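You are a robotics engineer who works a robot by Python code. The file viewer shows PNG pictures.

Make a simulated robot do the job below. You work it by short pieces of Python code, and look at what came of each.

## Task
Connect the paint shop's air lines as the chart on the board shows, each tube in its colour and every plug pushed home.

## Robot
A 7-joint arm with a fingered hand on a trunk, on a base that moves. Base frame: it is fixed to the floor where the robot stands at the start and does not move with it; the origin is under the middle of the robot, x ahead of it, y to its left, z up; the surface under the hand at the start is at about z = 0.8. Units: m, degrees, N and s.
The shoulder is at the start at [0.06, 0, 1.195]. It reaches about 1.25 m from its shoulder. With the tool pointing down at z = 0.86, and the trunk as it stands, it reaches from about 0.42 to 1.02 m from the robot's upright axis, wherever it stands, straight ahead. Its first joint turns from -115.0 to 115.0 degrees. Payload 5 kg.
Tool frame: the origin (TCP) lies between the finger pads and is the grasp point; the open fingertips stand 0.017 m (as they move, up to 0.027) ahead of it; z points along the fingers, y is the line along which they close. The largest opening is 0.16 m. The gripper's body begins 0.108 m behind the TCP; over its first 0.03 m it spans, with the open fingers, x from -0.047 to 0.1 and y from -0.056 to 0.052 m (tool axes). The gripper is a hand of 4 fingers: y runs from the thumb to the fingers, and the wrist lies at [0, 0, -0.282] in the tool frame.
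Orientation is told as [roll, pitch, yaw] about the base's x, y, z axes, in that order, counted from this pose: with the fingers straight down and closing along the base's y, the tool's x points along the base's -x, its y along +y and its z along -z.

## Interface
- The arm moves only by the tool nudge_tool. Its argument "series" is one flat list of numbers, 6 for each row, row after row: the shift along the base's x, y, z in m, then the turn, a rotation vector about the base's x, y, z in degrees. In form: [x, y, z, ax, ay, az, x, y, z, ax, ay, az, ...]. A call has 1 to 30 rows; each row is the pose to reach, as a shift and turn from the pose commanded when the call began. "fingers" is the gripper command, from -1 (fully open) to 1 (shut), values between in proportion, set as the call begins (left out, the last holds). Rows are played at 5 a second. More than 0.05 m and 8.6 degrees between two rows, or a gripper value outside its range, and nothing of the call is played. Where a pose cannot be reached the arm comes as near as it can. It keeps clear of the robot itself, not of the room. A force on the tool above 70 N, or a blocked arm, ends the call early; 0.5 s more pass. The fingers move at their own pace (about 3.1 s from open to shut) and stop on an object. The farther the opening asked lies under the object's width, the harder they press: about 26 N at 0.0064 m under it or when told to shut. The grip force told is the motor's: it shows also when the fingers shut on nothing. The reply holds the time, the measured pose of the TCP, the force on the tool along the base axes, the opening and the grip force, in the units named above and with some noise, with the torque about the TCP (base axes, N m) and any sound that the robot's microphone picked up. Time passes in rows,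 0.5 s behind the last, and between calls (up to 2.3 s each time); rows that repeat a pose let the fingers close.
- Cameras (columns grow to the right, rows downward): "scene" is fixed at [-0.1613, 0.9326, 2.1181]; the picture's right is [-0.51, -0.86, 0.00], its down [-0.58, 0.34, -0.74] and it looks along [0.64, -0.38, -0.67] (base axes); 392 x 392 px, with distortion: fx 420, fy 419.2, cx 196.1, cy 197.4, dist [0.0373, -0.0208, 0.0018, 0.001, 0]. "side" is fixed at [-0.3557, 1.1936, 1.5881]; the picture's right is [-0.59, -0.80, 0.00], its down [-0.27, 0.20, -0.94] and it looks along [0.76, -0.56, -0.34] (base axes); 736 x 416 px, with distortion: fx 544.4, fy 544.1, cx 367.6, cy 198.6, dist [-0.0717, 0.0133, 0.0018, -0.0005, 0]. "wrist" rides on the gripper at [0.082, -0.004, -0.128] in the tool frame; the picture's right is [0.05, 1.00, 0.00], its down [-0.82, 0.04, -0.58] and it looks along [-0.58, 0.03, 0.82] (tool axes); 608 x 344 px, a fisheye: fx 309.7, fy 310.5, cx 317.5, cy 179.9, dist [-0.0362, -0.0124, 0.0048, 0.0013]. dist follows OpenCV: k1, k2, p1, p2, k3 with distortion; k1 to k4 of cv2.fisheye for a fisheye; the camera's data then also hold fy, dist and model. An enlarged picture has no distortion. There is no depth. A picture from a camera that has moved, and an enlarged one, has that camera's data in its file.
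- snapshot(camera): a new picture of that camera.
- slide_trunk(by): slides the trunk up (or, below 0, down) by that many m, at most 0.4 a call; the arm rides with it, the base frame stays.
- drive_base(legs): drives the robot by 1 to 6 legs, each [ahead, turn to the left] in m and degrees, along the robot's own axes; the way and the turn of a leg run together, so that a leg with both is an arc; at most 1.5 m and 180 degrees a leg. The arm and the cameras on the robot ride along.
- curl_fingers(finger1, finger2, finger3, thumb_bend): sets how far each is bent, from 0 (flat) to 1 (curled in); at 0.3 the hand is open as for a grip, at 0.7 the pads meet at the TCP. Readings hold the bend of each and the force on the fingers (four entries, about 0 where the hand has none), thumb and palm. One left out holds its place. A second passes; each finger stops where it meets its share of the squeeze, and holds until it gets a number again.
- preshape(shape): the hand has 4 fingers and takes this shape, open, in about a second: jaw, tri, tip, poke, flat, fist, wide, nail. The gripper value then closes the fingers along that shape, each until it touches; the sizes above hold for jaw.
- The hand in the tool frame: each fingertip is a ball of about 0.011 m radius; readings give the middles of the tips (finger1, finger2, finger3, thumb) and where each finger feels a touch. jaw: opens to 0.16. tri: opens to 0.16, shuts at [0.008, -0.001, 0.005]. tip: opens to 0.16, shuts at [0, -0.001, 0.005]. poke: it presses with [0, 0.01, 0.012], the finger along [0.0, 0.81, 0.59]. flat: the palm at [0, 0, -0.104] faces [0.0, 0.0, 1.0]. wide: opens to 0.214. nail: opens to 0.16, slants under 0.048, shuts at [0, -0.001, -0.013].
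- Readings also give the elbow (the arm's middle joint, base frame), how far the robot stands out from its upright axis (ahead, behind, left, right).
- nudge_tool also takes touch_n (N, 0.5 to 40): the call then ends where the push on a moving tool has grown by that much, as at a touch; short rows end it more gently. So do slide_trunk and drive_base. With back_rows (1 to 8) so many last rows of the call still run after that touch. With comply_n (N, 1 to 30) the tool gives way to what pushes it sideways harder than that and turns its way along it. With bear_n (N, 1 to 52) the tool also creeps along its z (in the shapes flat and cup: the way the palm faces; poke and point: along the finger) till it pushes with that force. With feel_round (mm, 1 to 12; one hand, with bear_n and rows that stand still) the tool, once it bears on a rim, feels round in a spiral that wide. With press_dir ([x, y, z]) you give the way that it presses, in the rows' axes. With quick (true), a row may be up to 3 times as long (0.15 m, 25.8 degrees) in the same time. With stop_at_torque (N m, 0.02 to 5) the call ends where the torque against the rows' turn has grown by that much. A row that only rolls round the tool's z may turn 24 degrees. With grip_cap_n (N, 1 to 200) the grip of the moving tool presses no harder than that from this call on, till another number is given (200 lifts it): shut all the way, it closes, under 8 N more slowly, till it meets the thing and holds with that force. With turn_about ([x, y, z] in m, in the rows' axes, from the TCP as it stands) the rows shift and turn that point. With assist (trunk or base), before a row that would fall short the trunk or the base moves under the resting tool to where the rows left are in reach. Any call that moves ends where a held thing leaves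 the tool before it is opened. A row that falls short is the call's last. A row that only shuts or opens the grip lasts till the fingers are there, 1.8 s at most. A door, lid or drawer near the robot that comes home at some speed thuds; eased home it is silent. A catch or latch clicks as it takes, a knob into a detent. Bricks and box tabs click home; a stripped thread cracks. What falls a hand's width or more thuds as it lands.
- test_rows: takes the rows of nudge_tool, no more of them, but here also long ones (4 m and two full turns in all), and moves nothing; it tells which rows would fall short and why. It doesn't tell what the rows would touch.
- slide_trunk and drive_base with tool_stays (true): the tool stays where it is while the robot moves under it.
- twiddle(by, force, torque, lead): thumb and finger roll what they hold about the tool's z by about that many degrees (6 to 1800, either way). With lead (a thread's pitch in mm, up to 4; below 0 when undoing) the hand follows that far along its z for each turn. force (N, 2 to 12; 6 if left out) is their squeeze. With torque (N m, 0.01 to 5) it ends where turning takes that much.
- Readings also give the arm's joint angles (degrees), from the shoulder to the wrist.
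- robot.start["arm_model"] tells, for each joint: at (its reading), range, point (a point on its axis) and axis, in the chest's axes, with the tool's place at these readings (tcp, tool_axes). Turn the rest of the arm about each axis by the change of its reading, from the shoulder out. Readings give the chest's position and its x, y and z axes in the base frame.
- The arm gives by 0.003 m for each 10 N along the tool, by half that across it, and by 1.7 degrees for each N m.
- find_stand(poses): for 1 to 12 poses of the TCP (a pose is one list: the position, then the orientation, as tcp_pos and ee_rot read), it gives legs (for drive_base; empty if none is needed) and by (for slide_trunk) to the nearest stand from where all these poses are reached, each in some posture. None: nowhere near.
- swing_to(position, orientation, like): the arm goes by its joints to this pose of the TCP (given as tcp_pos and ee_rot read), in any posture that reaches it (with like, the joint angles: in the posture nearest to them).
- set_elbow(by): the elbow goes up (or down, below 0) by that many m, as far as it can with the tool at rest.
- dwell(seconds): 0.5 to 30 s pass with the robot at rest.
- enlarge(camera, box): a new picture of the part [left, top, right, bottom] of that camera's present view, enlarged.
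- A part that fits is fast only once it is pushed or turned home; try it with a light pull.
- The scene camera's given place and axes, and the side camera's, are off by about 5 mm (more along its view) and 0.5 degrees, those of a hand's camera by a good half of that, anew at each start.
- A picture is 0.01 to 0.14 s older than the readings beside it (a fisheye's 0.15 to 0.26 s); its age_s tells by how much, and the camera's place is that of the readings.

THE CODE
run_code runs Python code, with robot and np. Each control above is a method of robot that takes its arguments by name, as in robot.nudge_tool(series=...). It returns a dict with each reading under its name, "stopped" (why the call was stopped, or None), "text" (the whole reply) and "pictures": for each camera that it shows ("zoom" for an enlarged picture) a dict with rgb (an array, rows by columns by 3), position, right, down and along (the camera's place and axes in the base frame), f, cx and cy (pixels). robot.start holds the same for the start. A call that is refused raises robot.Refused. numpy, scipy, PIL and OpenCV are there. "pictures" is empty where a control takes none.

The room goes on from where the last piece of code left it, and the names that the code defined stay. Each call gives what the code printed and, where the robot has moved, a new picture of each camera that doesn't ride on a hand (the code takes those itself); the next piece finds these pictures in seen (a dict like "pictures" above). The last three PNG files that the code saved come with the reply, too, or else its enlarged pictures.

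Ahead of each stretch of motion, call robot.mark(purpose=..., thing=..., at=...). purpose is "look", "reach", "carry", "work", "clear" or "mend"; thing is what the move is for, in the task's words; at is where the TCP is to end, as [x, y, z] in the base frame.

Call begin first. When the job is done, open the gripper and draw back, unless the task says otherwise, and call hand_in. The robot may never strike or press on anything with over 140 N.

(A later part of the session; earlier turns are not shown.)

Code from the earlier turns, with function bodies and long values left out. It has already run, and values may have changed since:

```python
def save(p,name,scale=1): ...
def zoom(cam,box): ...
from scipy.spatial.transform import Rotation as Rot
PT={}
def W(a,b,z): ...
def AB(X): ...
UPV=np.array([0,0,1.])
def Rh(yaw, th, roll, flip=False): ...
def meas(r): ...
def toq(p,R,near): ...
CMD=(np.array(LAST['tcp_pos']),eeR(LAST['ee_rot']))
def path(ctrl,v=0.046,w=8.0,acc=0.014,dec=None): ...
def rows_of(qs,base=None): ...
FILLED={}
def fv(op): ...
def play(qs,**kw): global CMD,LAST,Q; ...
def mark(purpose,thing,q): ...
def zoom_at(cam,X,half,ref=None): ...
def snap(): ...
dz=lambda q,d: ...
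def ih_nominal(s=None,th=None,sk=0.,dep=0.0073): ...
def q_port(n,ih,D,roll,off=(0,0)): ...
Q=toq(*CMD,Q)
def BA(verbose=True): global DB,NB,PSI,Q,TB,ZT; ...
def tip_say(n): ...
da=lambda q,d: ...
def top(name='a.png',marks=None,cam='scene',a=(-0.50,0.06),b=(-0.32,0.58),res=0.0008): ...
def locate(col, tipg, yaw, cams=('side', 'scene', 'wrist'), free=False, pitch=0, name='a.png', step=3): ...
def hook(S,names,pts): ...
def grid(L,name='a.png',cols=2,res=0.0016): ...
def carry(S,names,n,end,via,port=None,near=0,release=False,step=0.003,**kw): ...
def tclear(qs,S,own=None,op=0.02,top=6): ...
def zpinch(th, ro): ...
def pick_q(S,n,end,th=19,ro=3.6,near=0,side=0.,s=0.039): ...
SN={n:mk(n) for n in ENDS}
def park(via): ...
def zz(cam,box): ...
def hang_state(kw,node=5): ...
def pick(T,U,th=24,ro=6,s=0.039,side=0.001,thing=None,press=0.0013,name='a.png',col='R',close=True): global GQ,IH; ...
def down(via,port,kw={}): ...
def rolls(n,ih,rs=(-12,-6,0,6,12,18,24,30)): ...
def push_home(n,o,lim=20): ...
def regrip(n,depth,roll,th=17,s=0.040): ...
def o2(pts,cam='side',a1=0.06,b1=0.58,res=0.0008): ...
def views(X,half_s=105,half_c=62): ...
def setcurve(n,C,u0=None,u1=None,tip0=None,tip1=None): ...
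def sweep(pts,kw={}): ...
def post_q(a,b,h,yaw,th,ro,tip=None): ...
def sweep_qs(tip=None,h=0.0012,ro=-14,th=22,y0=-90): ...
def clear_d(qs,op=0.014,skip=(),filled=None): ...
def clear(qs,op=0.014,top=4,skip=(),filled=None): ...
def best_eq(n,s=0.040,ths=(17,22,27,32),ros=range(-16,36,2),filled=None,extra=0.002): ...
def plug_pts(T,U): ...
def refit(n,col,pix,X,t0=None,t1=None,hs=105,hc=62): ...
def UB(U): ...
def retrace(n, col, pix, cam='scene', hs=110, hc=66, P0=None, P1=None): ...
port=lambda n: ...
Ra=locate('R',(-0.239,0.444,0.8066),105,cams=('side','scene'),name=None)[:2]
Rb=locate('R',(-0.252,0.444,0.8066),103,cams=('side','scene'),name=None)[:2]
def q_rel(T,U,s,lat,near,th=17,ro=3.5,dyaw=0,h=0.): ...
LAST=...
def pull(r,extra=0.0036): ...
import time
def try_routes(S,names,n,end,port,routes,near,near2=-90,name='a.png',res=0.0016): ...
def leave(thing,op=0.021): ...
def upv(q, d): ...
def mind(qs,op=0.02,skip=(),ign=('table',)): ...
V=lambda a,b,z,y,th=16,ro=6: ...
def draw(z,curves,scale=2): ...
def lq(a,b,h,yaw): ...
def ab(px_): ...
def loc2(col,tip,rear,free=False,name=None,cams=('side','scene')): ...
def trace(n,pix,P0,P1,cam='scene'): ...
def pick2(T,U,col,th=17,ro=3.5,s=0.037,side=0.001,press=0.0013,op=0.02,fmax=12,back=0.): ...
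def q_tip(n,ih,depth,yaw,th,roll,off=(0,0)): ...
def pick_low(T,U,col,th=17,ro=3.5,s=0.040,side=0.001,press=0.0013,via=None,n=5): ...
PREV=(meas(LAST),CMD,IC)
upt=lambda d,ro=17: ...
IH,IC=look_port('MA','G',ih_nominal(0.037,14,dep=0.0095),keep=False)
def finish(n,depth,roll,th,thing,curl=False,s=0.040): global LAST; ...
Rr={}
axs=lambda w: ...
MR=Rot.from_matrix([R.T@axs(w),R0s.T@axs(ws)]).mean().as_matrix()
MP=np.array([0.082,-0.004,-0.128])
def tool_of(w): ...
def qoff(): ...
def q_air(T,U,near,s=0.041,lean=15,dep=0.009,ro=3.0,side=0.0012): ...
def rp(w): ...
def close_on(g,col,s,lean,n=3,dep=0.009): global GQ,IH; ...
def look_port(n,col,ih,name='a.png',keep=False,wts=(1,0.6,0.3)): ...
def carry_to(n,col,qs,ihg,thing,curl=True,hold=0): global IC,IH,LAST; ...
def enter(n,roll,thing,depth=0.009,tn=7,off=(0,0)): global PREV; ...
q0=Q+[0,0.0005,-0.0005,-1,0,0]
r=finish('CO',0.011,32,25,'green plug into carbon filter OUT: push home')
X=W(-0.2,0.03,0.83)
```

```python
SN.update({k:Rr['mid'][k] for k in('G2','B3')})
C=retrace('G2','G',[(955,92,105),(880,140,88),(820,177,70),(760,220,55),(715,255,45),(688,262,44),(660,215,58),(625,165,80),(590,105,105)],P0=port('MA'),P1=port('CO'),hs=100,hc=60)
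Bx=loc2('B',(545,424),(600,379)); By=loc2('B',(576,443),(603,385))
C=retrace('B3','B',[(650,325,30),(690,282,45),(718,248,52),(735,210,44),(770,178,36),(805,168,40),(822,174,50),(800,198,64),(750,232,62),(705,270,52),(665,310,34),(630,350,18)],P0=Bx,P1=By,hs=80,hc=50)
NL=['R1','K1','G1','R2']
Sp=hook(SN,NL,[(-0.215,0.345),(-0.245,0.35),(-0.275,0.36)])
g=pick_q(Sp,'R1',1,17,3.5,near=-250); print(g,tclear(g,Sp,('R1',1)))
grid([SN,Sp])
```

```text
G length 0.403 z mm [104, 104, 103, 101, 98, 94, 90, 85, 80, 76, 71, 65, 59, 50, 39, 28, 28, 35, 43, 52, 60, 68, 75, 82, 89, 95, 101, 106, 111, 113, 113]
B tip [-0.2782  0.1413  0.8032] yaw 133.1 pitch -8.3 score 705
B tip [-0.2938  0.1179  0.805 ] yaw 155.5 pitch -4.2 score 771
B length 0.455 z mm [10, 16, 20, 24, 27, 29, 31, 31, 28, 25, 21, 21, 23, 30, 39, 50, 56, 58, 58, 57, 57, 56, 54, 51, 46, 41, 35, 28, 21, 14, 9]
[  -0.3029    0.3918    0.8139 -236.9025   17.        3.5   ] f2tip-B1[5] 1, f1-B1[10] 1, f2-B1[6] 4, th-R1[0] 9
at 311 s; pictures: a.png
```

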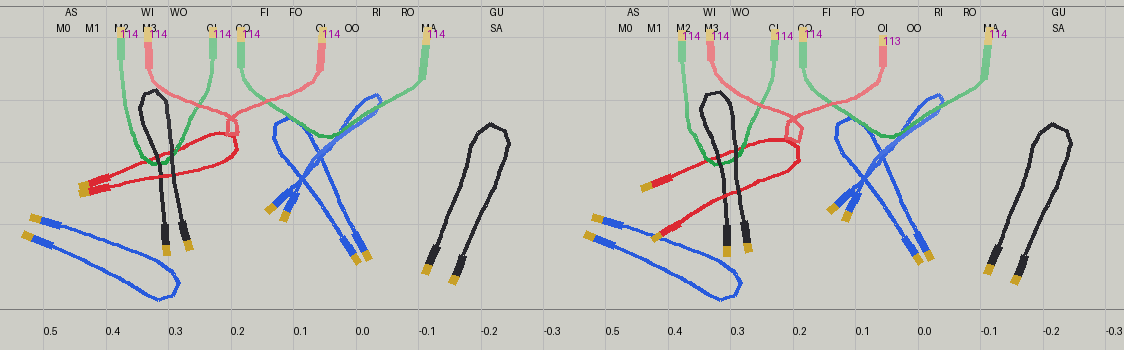

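```python
SN['G2']=Rr['mid']['G2']
Sp=hook(SN,NL,[(-0.215,0.345),(-0.24,0.35),(-0.262,0.355)])
g=pick_q(Sp,'R1',1,17,3.5,near=-250); print(g,tclear(g,Sp,('R1',1)))
NA=['R1','K1','G1','R2','B2','B3','G2','K2']
t0=time.time()
ccw={'ccw1':[(-0.32,0.33,0.92,-215),(-0.33,0.15,1.05,-140),(-0.30,-0.02,1.22,-80),(-0.27,-0.10,1.32,-30),(-0.26,-0.09,1.20,-10),(-0.18,-0.02,1.05,0)],
     'ccw2':[(-0.32,0.33,0.92,-215),(-0.34,0.12,1.02,-140),(-0.32,-0.08,1.15,-80),(-0.28,-0.19,1.22,-40),(-0.24,-0.14,1.12,-10),(-0.17,-0.02,1.02,0)]}
Ra_=try_routes(Sp,NA,'R1',1,'OO',ccw,-240,name='a.png')
cw={'cw1':[(-0.29,0.33,0.95,105),(-0.30,0.15,1.10,70),(-0.28,-0.02,1.25,30),(-0.26,-0.10,1.32,0),(-0.26,-0.09,1.20,0),(-0.18,-0.02,1.05,0)],
    'cw2':[(-0.29,0.33,0.95,120),(-0.31,0.12,1.08,110),(-0.30,-0.08,1.2,70),(-0.28,-0.19,1.25,20),(-0.24,-0.14,1.12,0),(-0.17,-0.02,1.02,0)]}
Rb_=try_routes(Sp,NA,'R1',1,'OO',cw,120,name='b.png'); print(time.time()-t0)
```

```text
[  -0.2907    0.3977    0.8139 -244.3193   17.        3.5   ] th-R1[0] 0, thtip-R1[0] 1, f2-B1[5] 4, f2tip-B1[5] 5
ccw1 [  -0.3213   -0.0721 -128.0639] h [0.806 0.807] | thtip-table 1@0, f1-table 2@0 | th-B2[21] 9, thtip-B2[21] 10
ccw2 [  -0.315     0.0639 -201.4657] h [0.806 0.807] | thtip-table 1@0, f1-table 2@0 | th-B3[21] -2, thtip-B3[21] -1, f2-B2[1] -1, f2tip-B2[1] 0
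cw1 [  -0.3036   -0.0902 -114.0053] h [0.806 0.807] | thtip-table 1@0, f1-table 2@0 | 
cw2 [  -0.2707   -0.1048 -102.3097] h [0.806 0.807] | thtip-table 1@0, f1-table 2@0 | 
70.0422956943512
at 311 s; pictures: a.png, b.png
```

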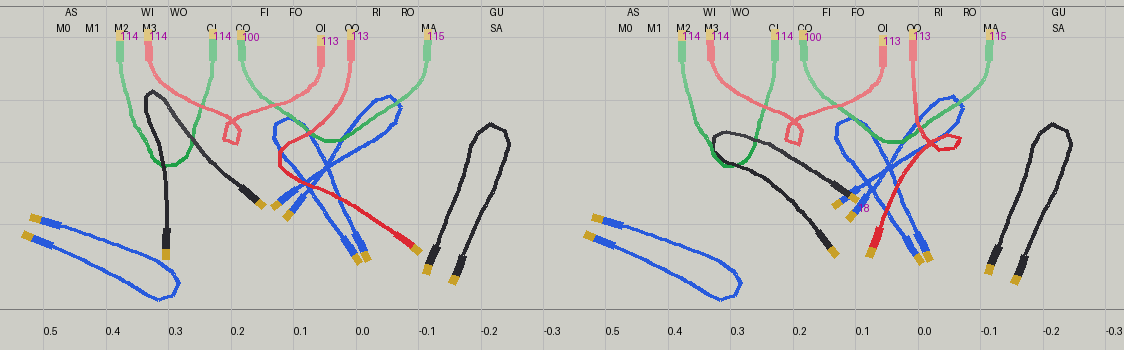

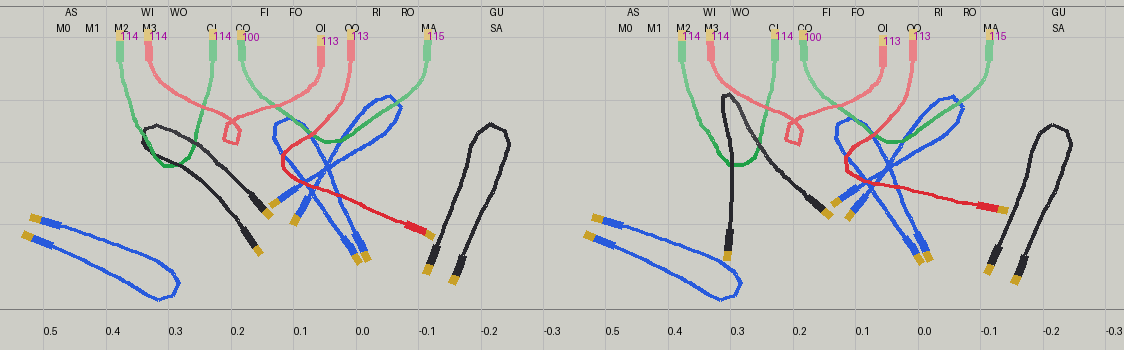

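```python
X=SN['R1'].X; 
def leg_at(X,b,idx):
    P=X[idx]; o=np.argsort(P[:,1]); return np.array([np.interp(b,P[o,1],P[o,j]) for j in range(3)])
for b in(0.35,0.368,0.385): print(b,leg_at(X,b,slice(0,8)),leg_at(X,b,slice(14,22)))
c=(leg_at(X,0.368,slice(0,8))+leg_at(X,0.368,slice(14,22)))/2
dip=np.r_[c[0],0.368,0.818,15,0,5]; print(tclear(dip,SN,op=0.006,top=8))
hv=dz(dip,0.03)
qs=path([Q,da(upv(Q,0.03),-0.004),Q+[-0.085,0.02,0.075,4,-8,-10],V(-0.2,0.33,0.98,13,4,8),dz(hv,0.05),hv])
print(len(qs),clear(qs[1:],0.021,4,skip=('CO',)),'|',tclear(qs[2:],SN,own=('G2',1)))
gp=pick_q(Sp,'R1',1,17,3.5,near=120)
t1=robot.test_rows(series=rows_of(qs+[dip]+path([hv,dz(gp,0.03)])[1::2]+[gp]))['text']; print(t1[:300])
if mind(qs[1:],0.021,('CO',))>0.003 and t1.startswith('every'):
    r=leave('green plug in carbon filter OUT',0.021)
    mark('reach','second red tube: part its two plugs',dip)
    r=play(qs[:4]) if False else None
    r=play(qs+[qs[-1]]); qoff()
    save(snap(),'b.png',2)
```

```text
0.35 [-0.2033  0.35    0.8081] [-0.2295  0.35    0.8084]
0.368 [-0.2113  0.368   0.8092] [-0.2334  0.368   0.8077]
0.385 [-0.2182  0.385   0.8095] [-0.2378  0.385   0.8081]
f2tip-R1[2] -1, thtip-R1[18] -0, th-K1[16] 1, th-G1[10] 2, f2-R1[1] 2, th-R1[17] 2, thtip-K1[16] 3, thtip-G1[10] 3
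12 f3-blkWT 18@0, f3-bowlWT 26@0, f3-portWO 27@0, f2tip-plugCI 28@0 | 
every row is in reach
fingertips at the last pose, as now bent (base frame): [[0.426, 0.472, 0.794], [0.473, 0.547, 0.814], [0.389, 0.516, 0.812], [0.496, 0.566, 0.815]]
t 313.0 stop: None | q [-0.0249  0.1848  0.9158] [ 0.  25.  32.3] | F(a,b,z) [-0.1 -0.8  1.3] | op 0.0222 grip 0.0 | J [10.2, 64.1, 48.7, 93.7, -51.5, 11.9, -43.4]
    mean force: [0.44, -0.88, -0.47]
    joints allow a turn about the tool's z of: [320.0, -140.0]
[0.1, 0.0, 0.1, 0.1, 0.0, 0.0]
t 316.0 stop: None | q [-0.2249  0.3677  0.8482] [15.2 -0.1  5.1] | F(a,b,z) [0.1 1.5 0. ] | op 0.0216 grip 0.0 | J [-16.5, 63.5, 45.0, 91.2, -51.1, 46.1, -40.6]
    joints allow a turn about the tool's z of: [290.0, -140.0]
   offset cmd-picture mm [ 0.8 -1.9  3.6] cmd-reading [ 2.5  0.3 -0.2]
at 316 s; pictures: scene, side, b.png
```

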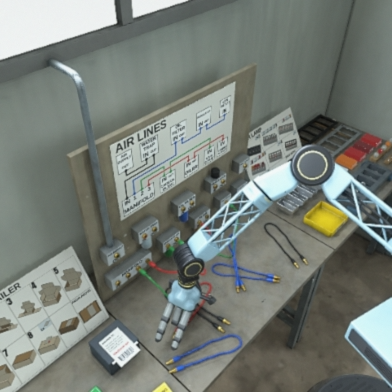

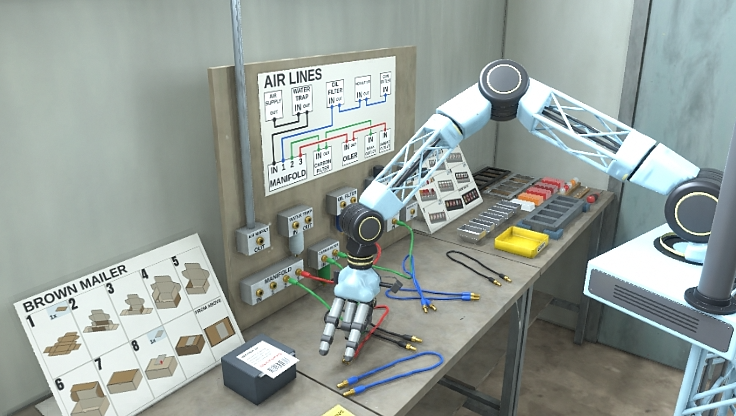

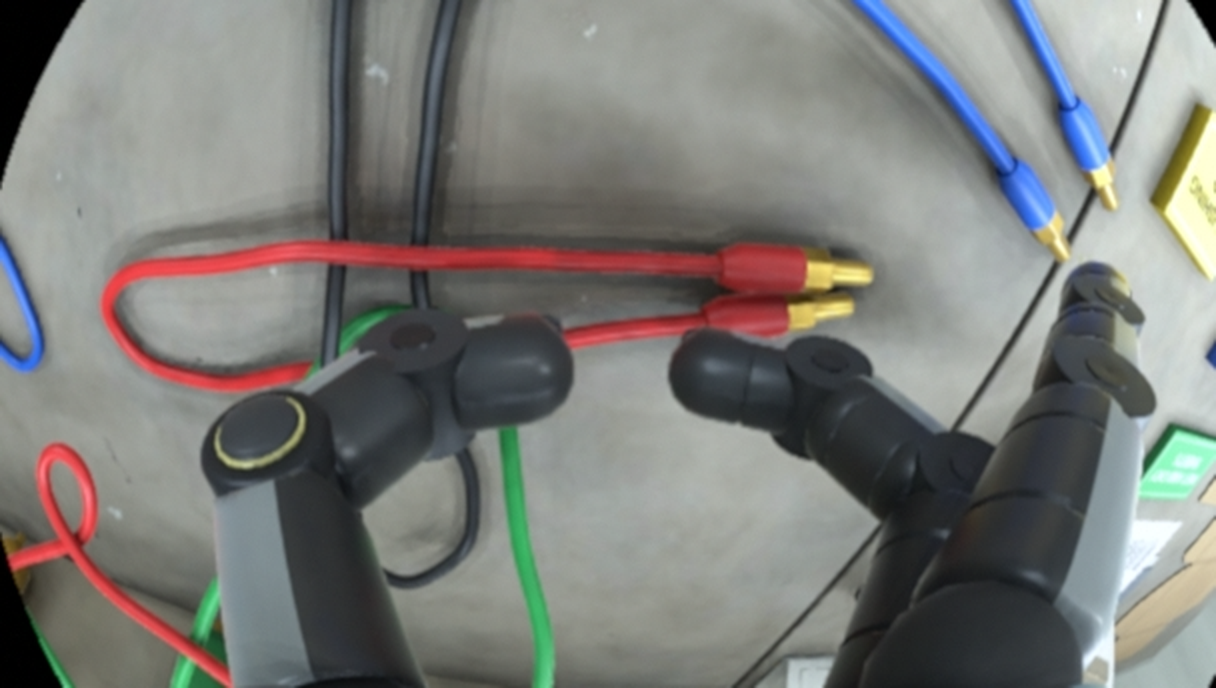

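```python
if 'zoom0' not in globals(): zoom0=zoom
def fuse(w):
    R=MR_R=axs(w0_[0])@MR.T; pp=w0_[0]['position']-R@MP; pr=meas(LAST)[0]
    p=0.5*CMD[0]+0.25*pp+0.25*pr if np.linalg.norm(LAST['force'])<2.2 and np.linalg.norm(CMD[0]-pr)<0.004 else 0.5*pp+0.5*pr
    w=dict(w); w['position']=np.array(w['position'])+(p-pp); return w
w0_=[None]
def snap():
    w=robot.snapshot(camera='wrist')['pictures']['wrist']; w0_[0]=w; return fuse(w)
def zoom(cam,box):
    z=zoom0(cam,box)
    if cam=='wrist':
        if w0_[0] is None or np.linalg.norm(np.array(z['position'])-w0_[0]['position'])>1e-5: snap()
        z=fuse(z)
    return z
def qoff():
    d=Q-toq(*tool_of(snap()),Q); d[2:]=0; return d
Ra=locate('R',AB(Ra[0]),109.4,cams=('wrist',),pitch=-6,free=True,step=1.5,name='a.png')[:2]
Rb=locate('R',AB(Rb[0]),102.6,cams=('wrist',),pitch=-3.6,free=True,step=1.5,name='b.png')[:2]
w=snap(); z=zoom('wrist',[200,90,400,200]); z['cam']='wrist'
draw(z,[[W(*x) for x in SN['R1'].X],[W(dip[0],dip[1],0.808)]],2).save('c.png')
```

```text
R tip [-0.2361  0.444   0.8031] yaw 104.9 pitch -7.0 score 588
R tip [-0.2493  0.4432  0.8051] yaw 102.1 pitch -4.4 score 700
at 316 s; pictures: a.png, b.png, c.png
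```

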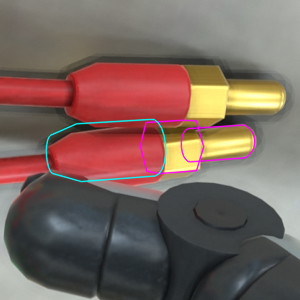

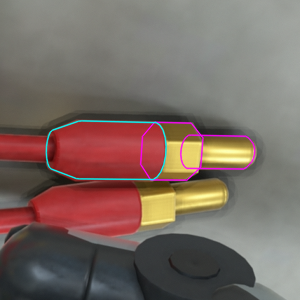

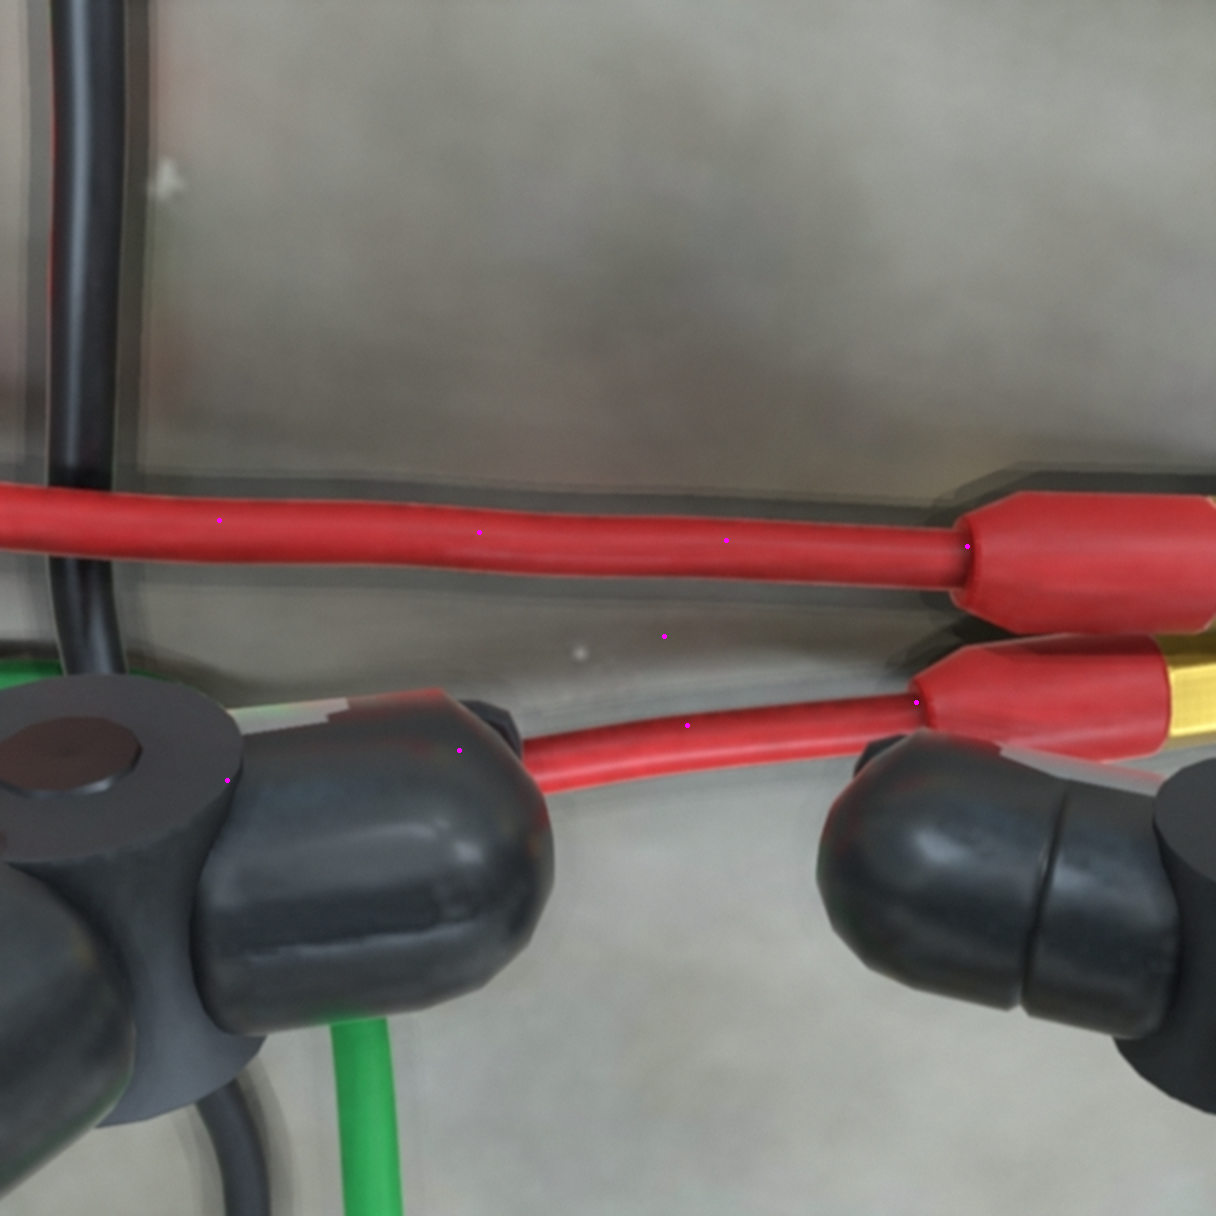

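```python
dip=np.r_[-0.2215,0.366,0.8175,15,0,5]; end=np.r_[-0.270,0.372,0.8165,22,0,5]
qs=path([Q,dz(dip,0.008),dip],v=0.006,w=4,acc=0.004,dec=0.002); ps=path([dip,(dip+end)/2,end],v=0.012,w=4,acc=0.005)
mark('work','second red tube: part its two plugs',end)
r=play(qs,fingers=fv(0.005),touch_n=9); print(r['finger forces'])
if not r['stopped']:
    r=play(ps); print(r['finger forces'])
save(snap(),'b.png',2); save(zoom_at('side',W(-0.26,0.39,0.81),60),'a.png',1)
```

```text
t 317.9 stop: None | q [-0.2218  0.367   0.8182] [15.2 -0.1  5.1] | F(a,b,z) [0.3 0.  0.7] | op 0.0049 grip 0.1 | J [-17.4, 65.5, 43.3, 90.3, -52.1, 44.4, -40.3]
    joints allow a turn about the tool's z of: [290.0, -140.0]
[0.0, 0.1, 0.0, 0.0, 0.0, 0.2]
t 319.6 stop: None | q [-0.2717  0.3716  0.8168] [22.2  0.1  5. ] | F(a,b,z) [ 1.4  0.6 -0.5] | op 0.0045 grip 0.0 | J [-17.8, 63.9, 43.7, 96.9, -55.5, 41.8, -40.5]
    joints allow a turn about the tool's z of: [300.0, -140.0]
[0.0, 0.0, 0.0, 0.1, 0.0, 0.0]
at 320 s; pictures: scene, side, b.png, a.png
```

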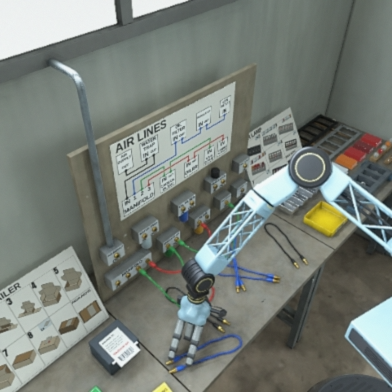

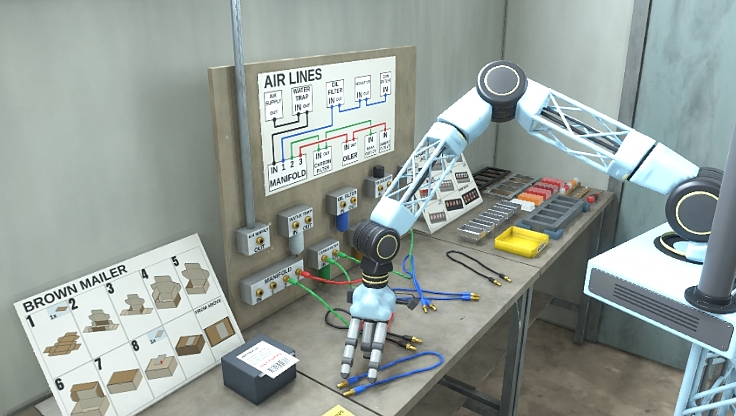

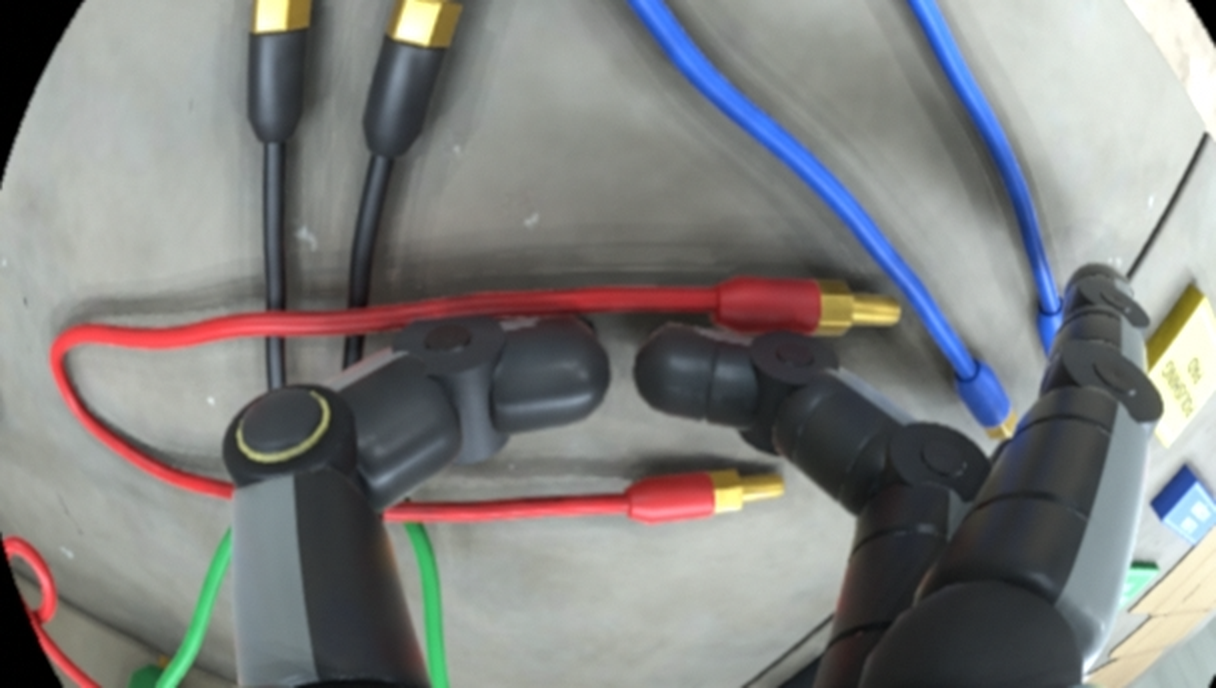

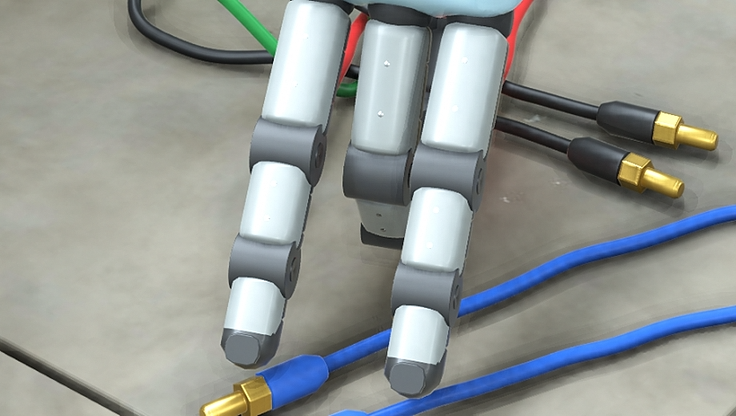

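```python
T,U,H=locate('R',(-0.305,0.428,0.8055),112,cams=('wrist',),pitch=-3,free=True,step=4,name=None)
g=q_rel(T,U,0.040,0.001,115); hv=dz(g,0.028)
qs=path([Q,Q+[0.004,0,0.035,5,2,0],dz(hv,0.02)+[0.005,-0.005,0,-25,-3,0],hv],v=0.03,w=8,acc=0.012)
print(len(qs),g,clear(qs,0.021,3))
t1=robot.test_rows(series=rows_of(qs+[g]))['text']; print(t1[:100])
if t1.startswith('every'):
    mark('reach','second red tube, front plug',g)
    r=play(qs+[qs[-1]],fingers=fv(0.021))
    T,U,H=locate('R',AB(T),Q[3],cams=('wrist',),pitch=-3,step=4)
    save(snap(),'b.png',2)
```

```text
R tip [-0.3072  0.4345  0.8051] yaw 109.0 pitch -3.2 score 714
14 [ -0.2952   0.3964   0.8139 108.9501  17.       3.5   ] thtip-table 9@0, f2tip-table 13@0, th-table 13@0
every row is in reach
fingertips at the last pose, as now bent (base frame): [[0.393, 0.456, 0.815],
t 323.1 stop: None | q [-0.2956  0.3962  0.8413] [109.1  16.9   3.5] | F(a,b,z) [-0.6 -0.5  0.3] | op 0.0195 grip 0.1 | J [-5.0, 75.7, 63.6, 98.0, -63.5, 50.1, -126.2]
    joints allow a turn about the tool's z of: [360.0, -50.0]
R tip [-0.3087  0.4314  0.8056] yaw 115.2 pitch -2.0 score 483
at 323 s; pictures: scene, side, a.png, b.png
```

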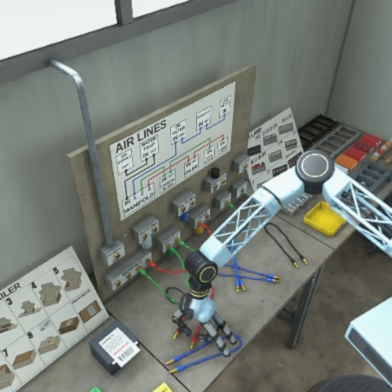

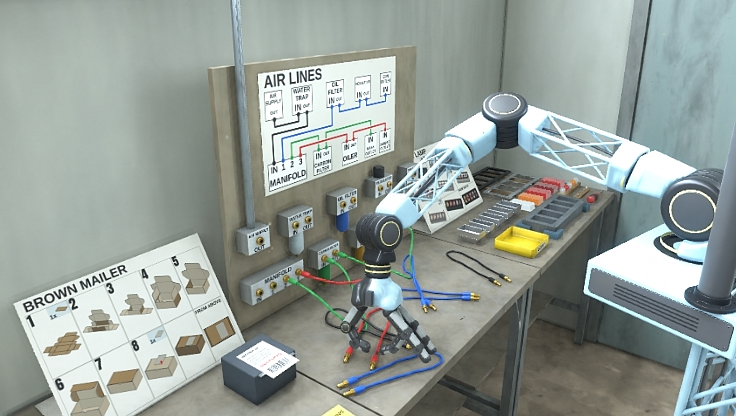

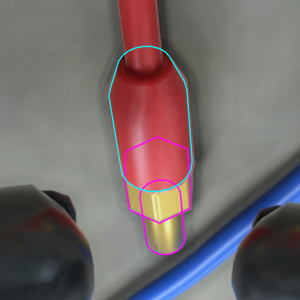

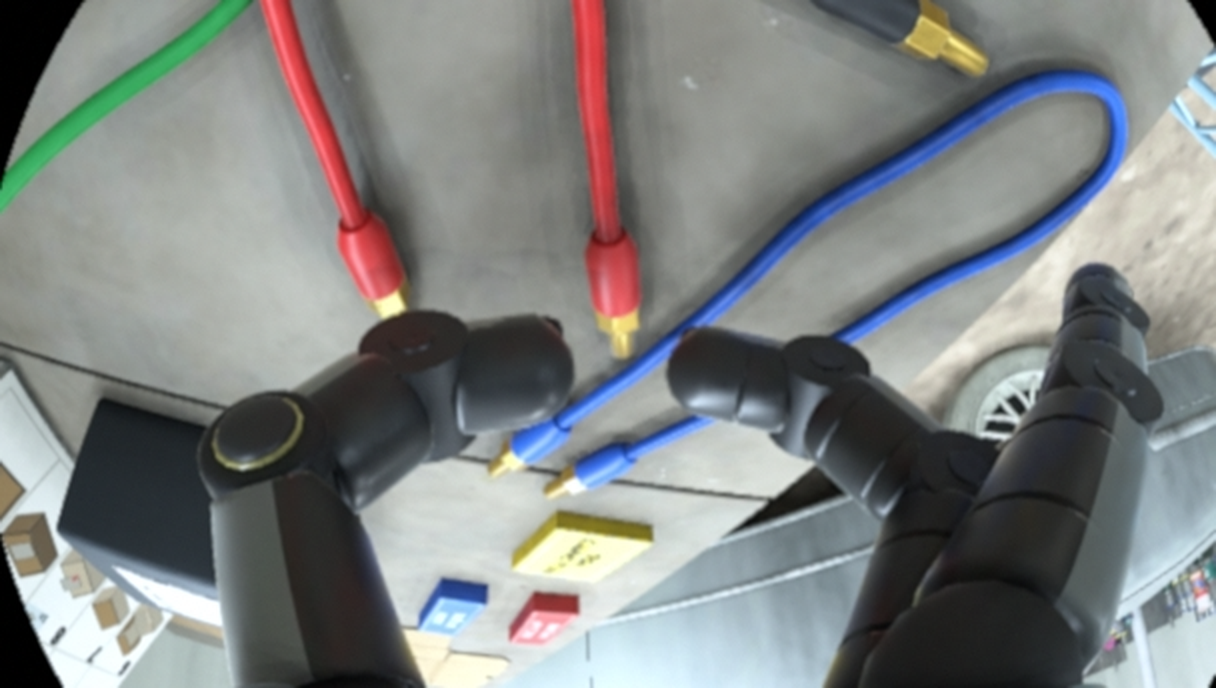

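```python
def pick3(T,U,col,s=0.042,lean=20,dep=0.0083,ro=3.3,side=0.0018,back=0.,op=0.021,chk=True):
    g=q_air(T,U,Q[3],s=s,lean=lean,dep=dep,ro=ro,side=side)+qoff(); g[2]=max(g[2],zpinch(g[4],ro)-0.0003)
    y=np.radians(g[3]); uv_=np.r_[np.cos(y),np.sin(y),0,0,0,0]
    qs=path([Q,dz(g,0.010)-uv_*back,g],v=0.009,w=4,acc=0.005,dec=0.002); print('grasp',g,clear(qs,op,4))
    if mind(qs,op)<0.0005: print('NOT MOVED'); return None
    r=play(qs); print(r['finger forces'])
    if r['stopped'] or max(r['finger forces'])>6 or abs(r['force'][2])>8: return r
    return close_on(g,col,s,lean-2,3)
T,U,H=locate('R',AB(T),115.2,cams=('wrist','side'),pitch=-3,free=True,step=1.5,name='b.png')
r=pick3(T,U,'R')
for s,le in((0.042,15),(0.040,10)):
  for ro in(26,30,34,38): print(s,le,ro,clear(q_port('OO',ih_nominal(s,le,dep=0.011),-0.011,ro),0.006,3,('OO',)))
best_eq('OO',ths=(22,27,32),ros=range(10,46,2))
```

```text
R tip [-0.3095  0.4295  0.8065] yaw 116.4 pitch -1.8 score 852
grasp [ -0.2921   0.3911   0.8162 116.4438  18.1689   3.3   ] f1-table 3@5, thtip-table 4@5, f2tip-table 6@5, th-table 8@5
t 324.6 stop: None | q [-0.2933  0.3916  0.8162] [116.5  18.    3.3] | F(a,b,z) [-0.4  0.4 -0.1] | op 0.0195 grip 0.0 | J [-4.8, 79.1, 63.7, 95.7, -63.5, 51.7, -135.8]
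    joints allow a turn about the tool's z of: [360.0, -40.0]
[0.1, 0.1, 0.1, 0.0, 0.0, 0.0]
t 326.6 stop: None | q [-0.2935  0.3912  0.8178] [116.6  17.9   4. ] | F(a,b,z) [-0.7 -0.6  3.3] | op 0.0046 grip 26.8 | J [-5.0, 79.1, 63.8, 95.4, -63.0, 52.4, -135.9]
    mean force: [-0.13, -0.38, 0.98]
    touch: [[0.0328, 0.1117, 0.0035], [-0.0019, 0.0057, -0.003], -, [-0.0018, -0.0079, -0.0029]]
    joints allow a turn about the tool's z of: [360.0, -40.0]
[3.4, 17.5, 0.1, 0.0, 17.3, 0.0] [0.0003, 0.0131, -0.0124] [0.0003, -0.0167, -0.014]
in hand: s 43.4 depth 10.4 side 2.5 | lean 20.7 skew 0.8 | score 296 [  0.9  -2.6  -1.7  -0.8  -2.7 103.5]
0.042 15 26 f3-bowlOF 2@0, f3-blkOF 14@0, body-portRI 15@0
0.042 15 30 f3-bowlOF 4@0, f3-blkOF 11@0, body-portRI 12@0
0.042 15 34 f3-bowlOF 7@0, f3-blkOF 9@0, body-portRI 10@0
0.042 15 38 f3-blkOF 6@0, body-portRI 10@0, f3-bowlOF 11@0
0.04 10 26 f3-bowlOF -0@0, body-portRI 5@0, body-blkRE 7@0
0.04 10 30 f3-bowlOF 1@0, body-portRI 2@0, body-portRO 5@0
0.04 10 34 body-portRI -0@0, f3-bowlOF 4@0, body-portRO 5@0
0.04 10 38 body-portRI -1@0, f3-blkOF 4@0, body-portRO 5@0
OO th 22 best roll 40 f3-bowlOF 3@0, f3-blkOF 4@0, f2tip-plugOI 14@0 | ok [40, 42]
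OO th 27 best roll 40 f3-blkOF 4@0, f3-bowlOF 5@0, f2tip-plugOI 14@0 | ok [38, 40]
OO th 32 best roll 38 f3-bowlOF 5@0, f3-blkOF 5@0, f2tip-plugOI 13@0 | ok [36, 38, 40]
at 327 s; pictures: scene, side, b.png, a.png
```

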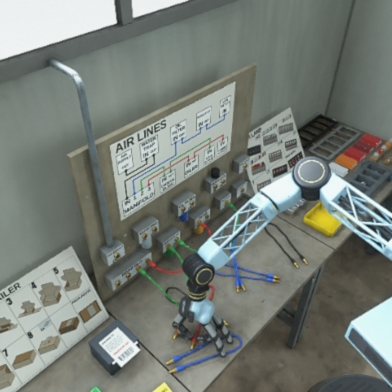

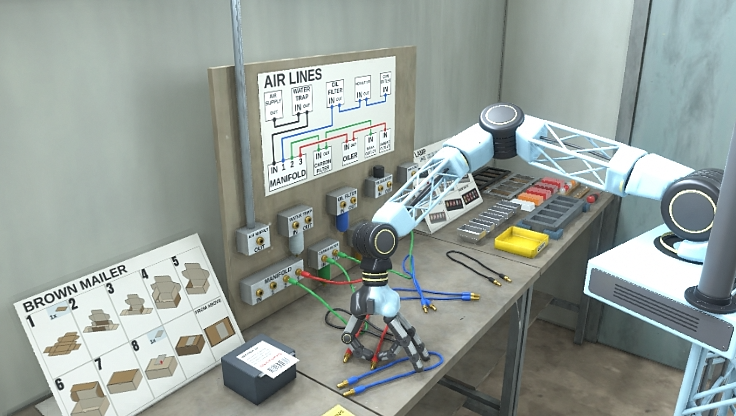

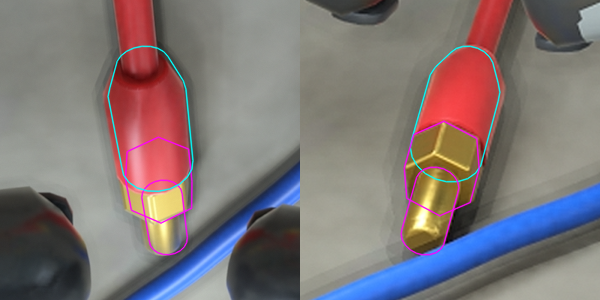

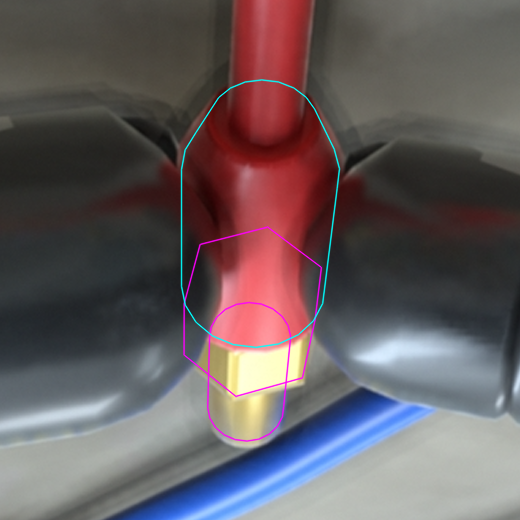

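```python
ihg=ih_nominal(0.043,15,dep=0.011); ihg=(ihg[0]+[0,-0.0025,0],ihg[1],ihg[2]); RL=34
pre=q_port('OO',ihg,0.022,RL)
ctrl=[Q,Q+[0,-0.004,0.035,0,0,0],V(-0.295,0.33,0.95,116,18,4),V(-0.31,0.12,1.08,98,16,4),V(-0.30,-0.07,1.21,60,15,5),V(-0.275,-0.17,1.26,15,15,6),V(-0.24,-0.13,1.12,0,15,12),V(-0.16,-0.02,1.02,0,15,28),da(pre,-0.035),pre]
qs=path(ctrl,v=0.046,w=8,acc=0.009)
print(len(qs),clear(qs,0.006,5),'|',tclear(qs[3:],{k:SN[k] for k in('R2','G1','G2','B3')}))
t1=robot.test_rows(series=rows_of(qs[1::2]))['text']; print(t1[:400])
Sx=carry(Sp,NA,'R1',1,[c[:4] for c in ctrl[2:-2]],port='OO',near=116); grid([Sx],'c.png',cols=1)
```

```text
33 f1-table 9@0, thtip-table 10@0, f2tip-table 12@0, th-table 14@0, f2-table 19@0 | th-G2[2] 2
every row is in reach
fingertips at the last pose, as now bent (base frame): [[0.748, 0.327, 0.976], [0.8, 0.248, 0.932], [0.809, 0.331, 0.977], [0.806, 0.223, 0.917]]
at 327 s; pictures: scene, side, c.png
```

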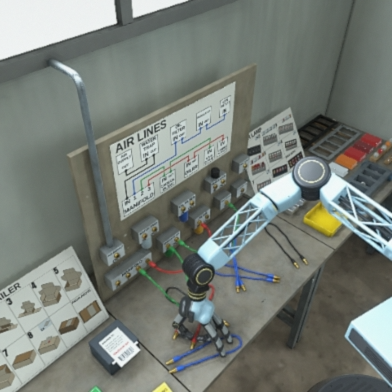

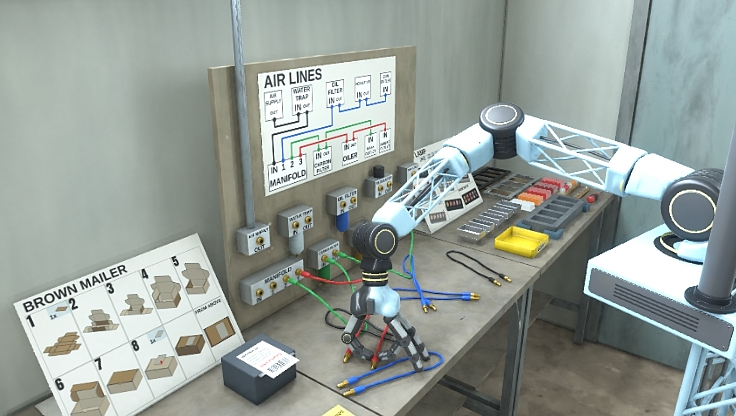

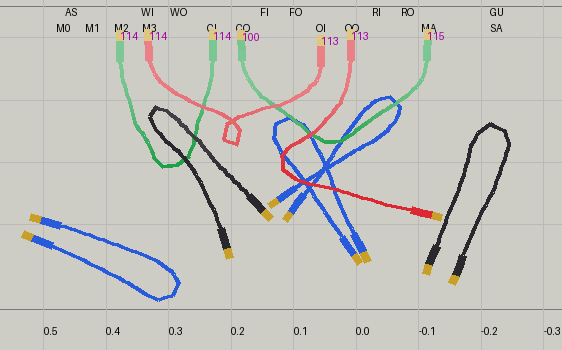

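```python
qs=path(ctrl,v=0.0492,w=8.4,acc=0.012); print(len(qs))
if len(qs)<=30:
    r=carry_to('OO','R',qs,ihg,'second red tube to the oiler OUT')
```

```text
30
t 333.1 stop: None | q [-0.067   0.0057  0.9254] [ 0.1 15.1 33.9] | F(a,b,z) [ 0.1  0.2 -0.2] | op 0.0026 grip 11.5 | J [30.6, 69.4, 59.4, 92.6, -33.7, 32.3, -75.9]
    touch: [-, [0.001, 0.0059, -0.0016], -, [0.0003, -0.0081, -0.0003]]
    joints allow a turn about the tool's z of: [320.0, -120.0]
[0.1, 10.0, 0.0, 0.1, 9.7, 0.0]
GRIP LOW, not curled
reg ['OO'] mm [ 1.1 -1.1  0.2] deg [ 0.02  0.02 -0.  ] res 0.0
in hand: s 38.1 depth 10.3 side 2.3 | lean 5.6 skew 0.5 | score 508 [-3.2  0.2  0.6 -0.5  9.4 72.6]
tip from port (a,b,z) mm [-27.2  -1.5   5.4] yaw -5.5 pitch 7.6 | tool seen - cmd mm [-1.5  2.4 -0.3]
at 333 s; pictures: scene, side, a.png
```

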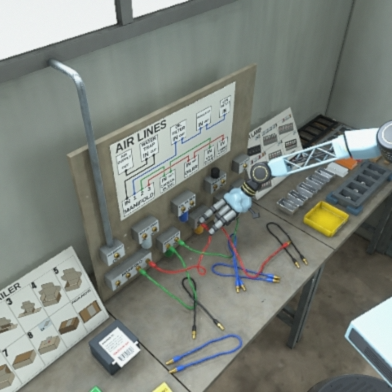

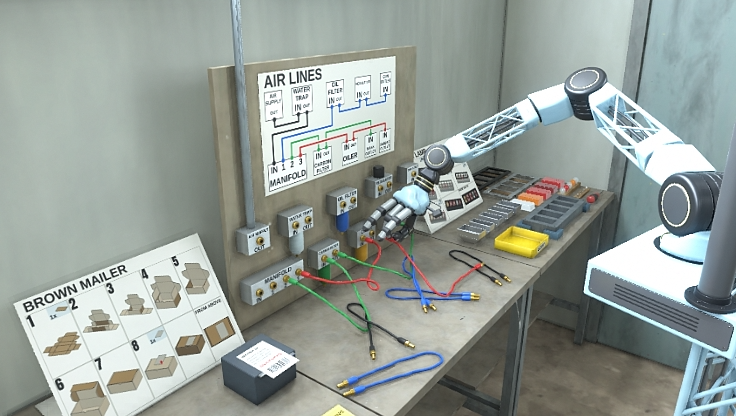

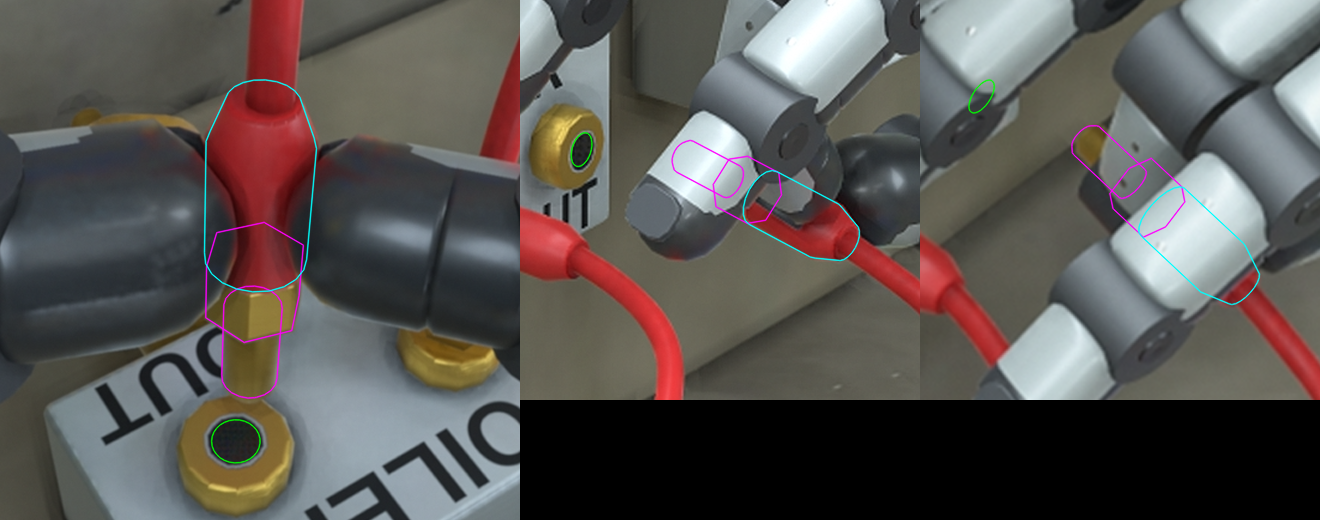

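```python
def q_mis(n,ih,depth,roll,dth,off=(0,0)):
    # lined up with the port, then leaned back by dth about the tip
    q=q_port(n,ih,0,roll); R=Rh(*q[3:6])@Rot.from_rotvec([0,np.radians(dth),0]).as_matrix()
    if (R@ih[1])[2]*dth<0: R=Rh(*q[3:6])@Rot.from_rotvec([0,-np.radians(dth),0]).as_matrix()
    tipw=PT[n]+NB*depth+TB*off[0]+UPV*off[1]; return toq(tipw-R@ih[0],R,q)
for dth in(0,3,5):
    L=[(mind(q_mis('OO',IC,0.004,ro,dth),0.006,('OO',)),ro) for ro in range(22,42,2)]; d,ro=max(L); print(dth,ro,q_mis('OO',IC,0.004,ro,dth),clear(q_mis('OO',IC,0.004,ro,dth),0.006,3,('OO',)))
near=q_mis('OO',IC,-0.008,30,4)
qs=path([Q,da(near,-0.008),near],v=0.004,w=2,acc=0.003,dec=0.0015)
mark('work','red plug into the oiler OUT',q_port('OO',IC,-0.0155,32))
r=play(qs+[near]*3,fingers=1.0); print(len(qs),r['finger forces'])
IH,IC=look_port('OO','R',IH)
```

```text
0 26 [-0.0323  0.0036  0.9258  0.2991  5.732  26.    ] body-portRI -1@0, body-portRO 1@0, body-blkRE 2@0
3 28 [-0.0329  0.0041  0.9239  0.3045  8.7438 28.    ] f3-bowlOF 4@0, body-portRI 5@0, body-portRO 7@0
5 32 [-0.0332  0.0042  0.9225  0.317  10.7689 32.    ] f3-bowlOF 6@0, body-portRI 7@0, body-portRO 11@0
t 335.3 stop: None | q [-0.0457  0.0069  0.9239] [ 0.6  9.5 30.2] | F(a,b,z) [-0.2 -0.4 -1.2] | op 0.0025 grip 11.4 | J [25.6, 70.1, 58.3, 84.2, -33.1, 42.5, -77.0]
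    mean force: [0.23, 0.12, -0.25]
    touch: [-, [0.0009, 0.0049, -0.0016], -, [-0.0001, -0.0077, -0.0015]]
    joints allow a turn about the tool's z of: [310.0, -110.0]
7 [0.0, 9.8, 0.0, 0.0, 9.7, 0.0]
reg ['FI', 'OO'] mm [ 1.8 -0.6  1.7] deg [ 0.02  0.01 -0.01] res 0.1
in hand: s 37.4 depth 10.0 side 2.2 | lean 5.0 skew 0.9 | score 486 [-0.6  0.2  0.4 -0.4  0.6  5.9]
tip from port (a,b,z) mm [-6.8  0.9 -0.3] yaw -2.4 pitch 3.4 | tool seen - cmd mm [ 0.2  3.5 -1.1]
at 335 s; pictures: scene, side, a.png
```

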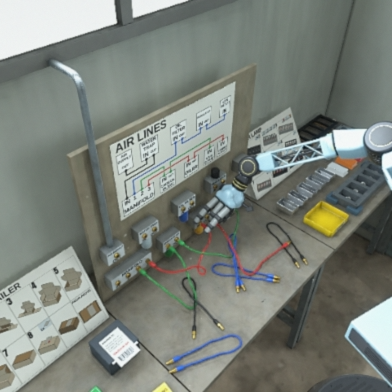

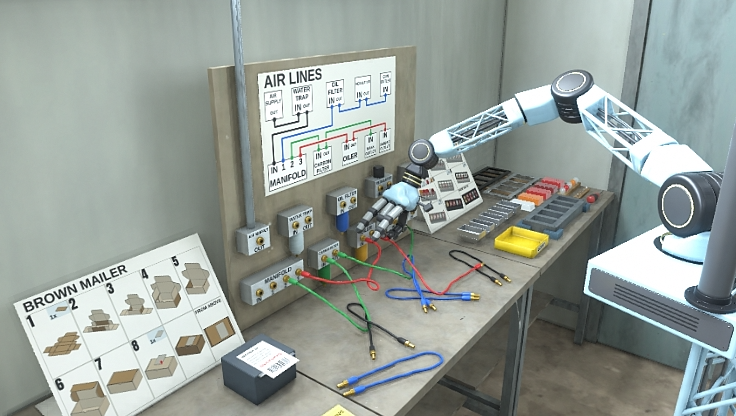

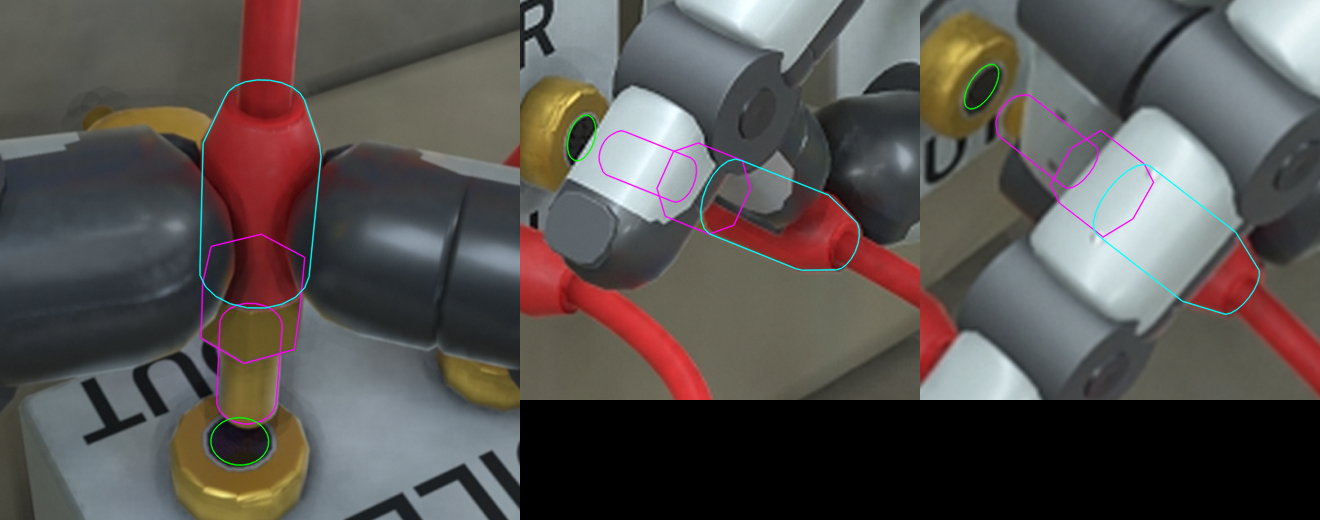

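```python
def feed(n,roll,dth,d0,d1,off=(0,0),tn=3.5):
    global PREV
    PREV=(tool_of(snap()),CMD,IC); k=int(np.ceil((d1-d0)/0.0017))
    qs=[q_mis(n,IC,d,roll,dth,off) for d in np.linspace(d0,d1,k+1)]; print(clear(qs,0.006,3,skip=(n,)))
    if mind(qs,0.006,(n,))<0.001: print('NOT MOVED'); return None
    r=play(qs,touch_n=tn); print(r['finger forces']); tip_say(n)
    w=snap(); save(zoom_at('wrist',PT[n]-NB*0.008,50,w),'b.png',1); return r
r=feed('OO',30.5,4.5,-0.005,0.005,off=(-0.0002,-0.0004))
IH,IC=look_port('OO','R',IH)
```

```text
body-portRI 6@6, f3-bowlOF 7@6, body-portRO 9@6
t 337.3 stop: None | q [-0.0344  0.0042  0.9228] [ 1.  10.1 30.6] | F(a,b,z) [-1.7  0.5 -0.1] | op 0.0032 grip 14.6 | J [25.1, 71.1, 58.6, 82.2, -32.9, 43.1, -78.0]
    touch: [-, [-0.001, 0.0046, -0.002], -, [0.001, -0.0079, -0.0008]]
    joints allow a turn about the tool's z of: [310.0, -110.0]
[0.0, 12.4, 0.1, 0.0, 11.6, 0.0]
   tip by readings mm [4.3 0.  0.3] yaw -2.4 pitch 3.9
reg ['FI'] mm [ 0.4 -1.9  0.2] deg [ 0.03  0.   -0.04] res 0.1
in hand: s 38.1 depth 10.4 side 2.3 | lean 6.1 skew 0.5 | score 462 [ 0.6 -0.2 -0.4  0.4 -1.1 12.3]
tip from port (a,b,z) mm [ 3.8 -0.7 -2. ] yaw -1.5 pitch 3.2 | tool seen - cmd mm [-1.6  2.4 -1.7]
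at 337 s; pictures: scene, side, b.png, a.png
```

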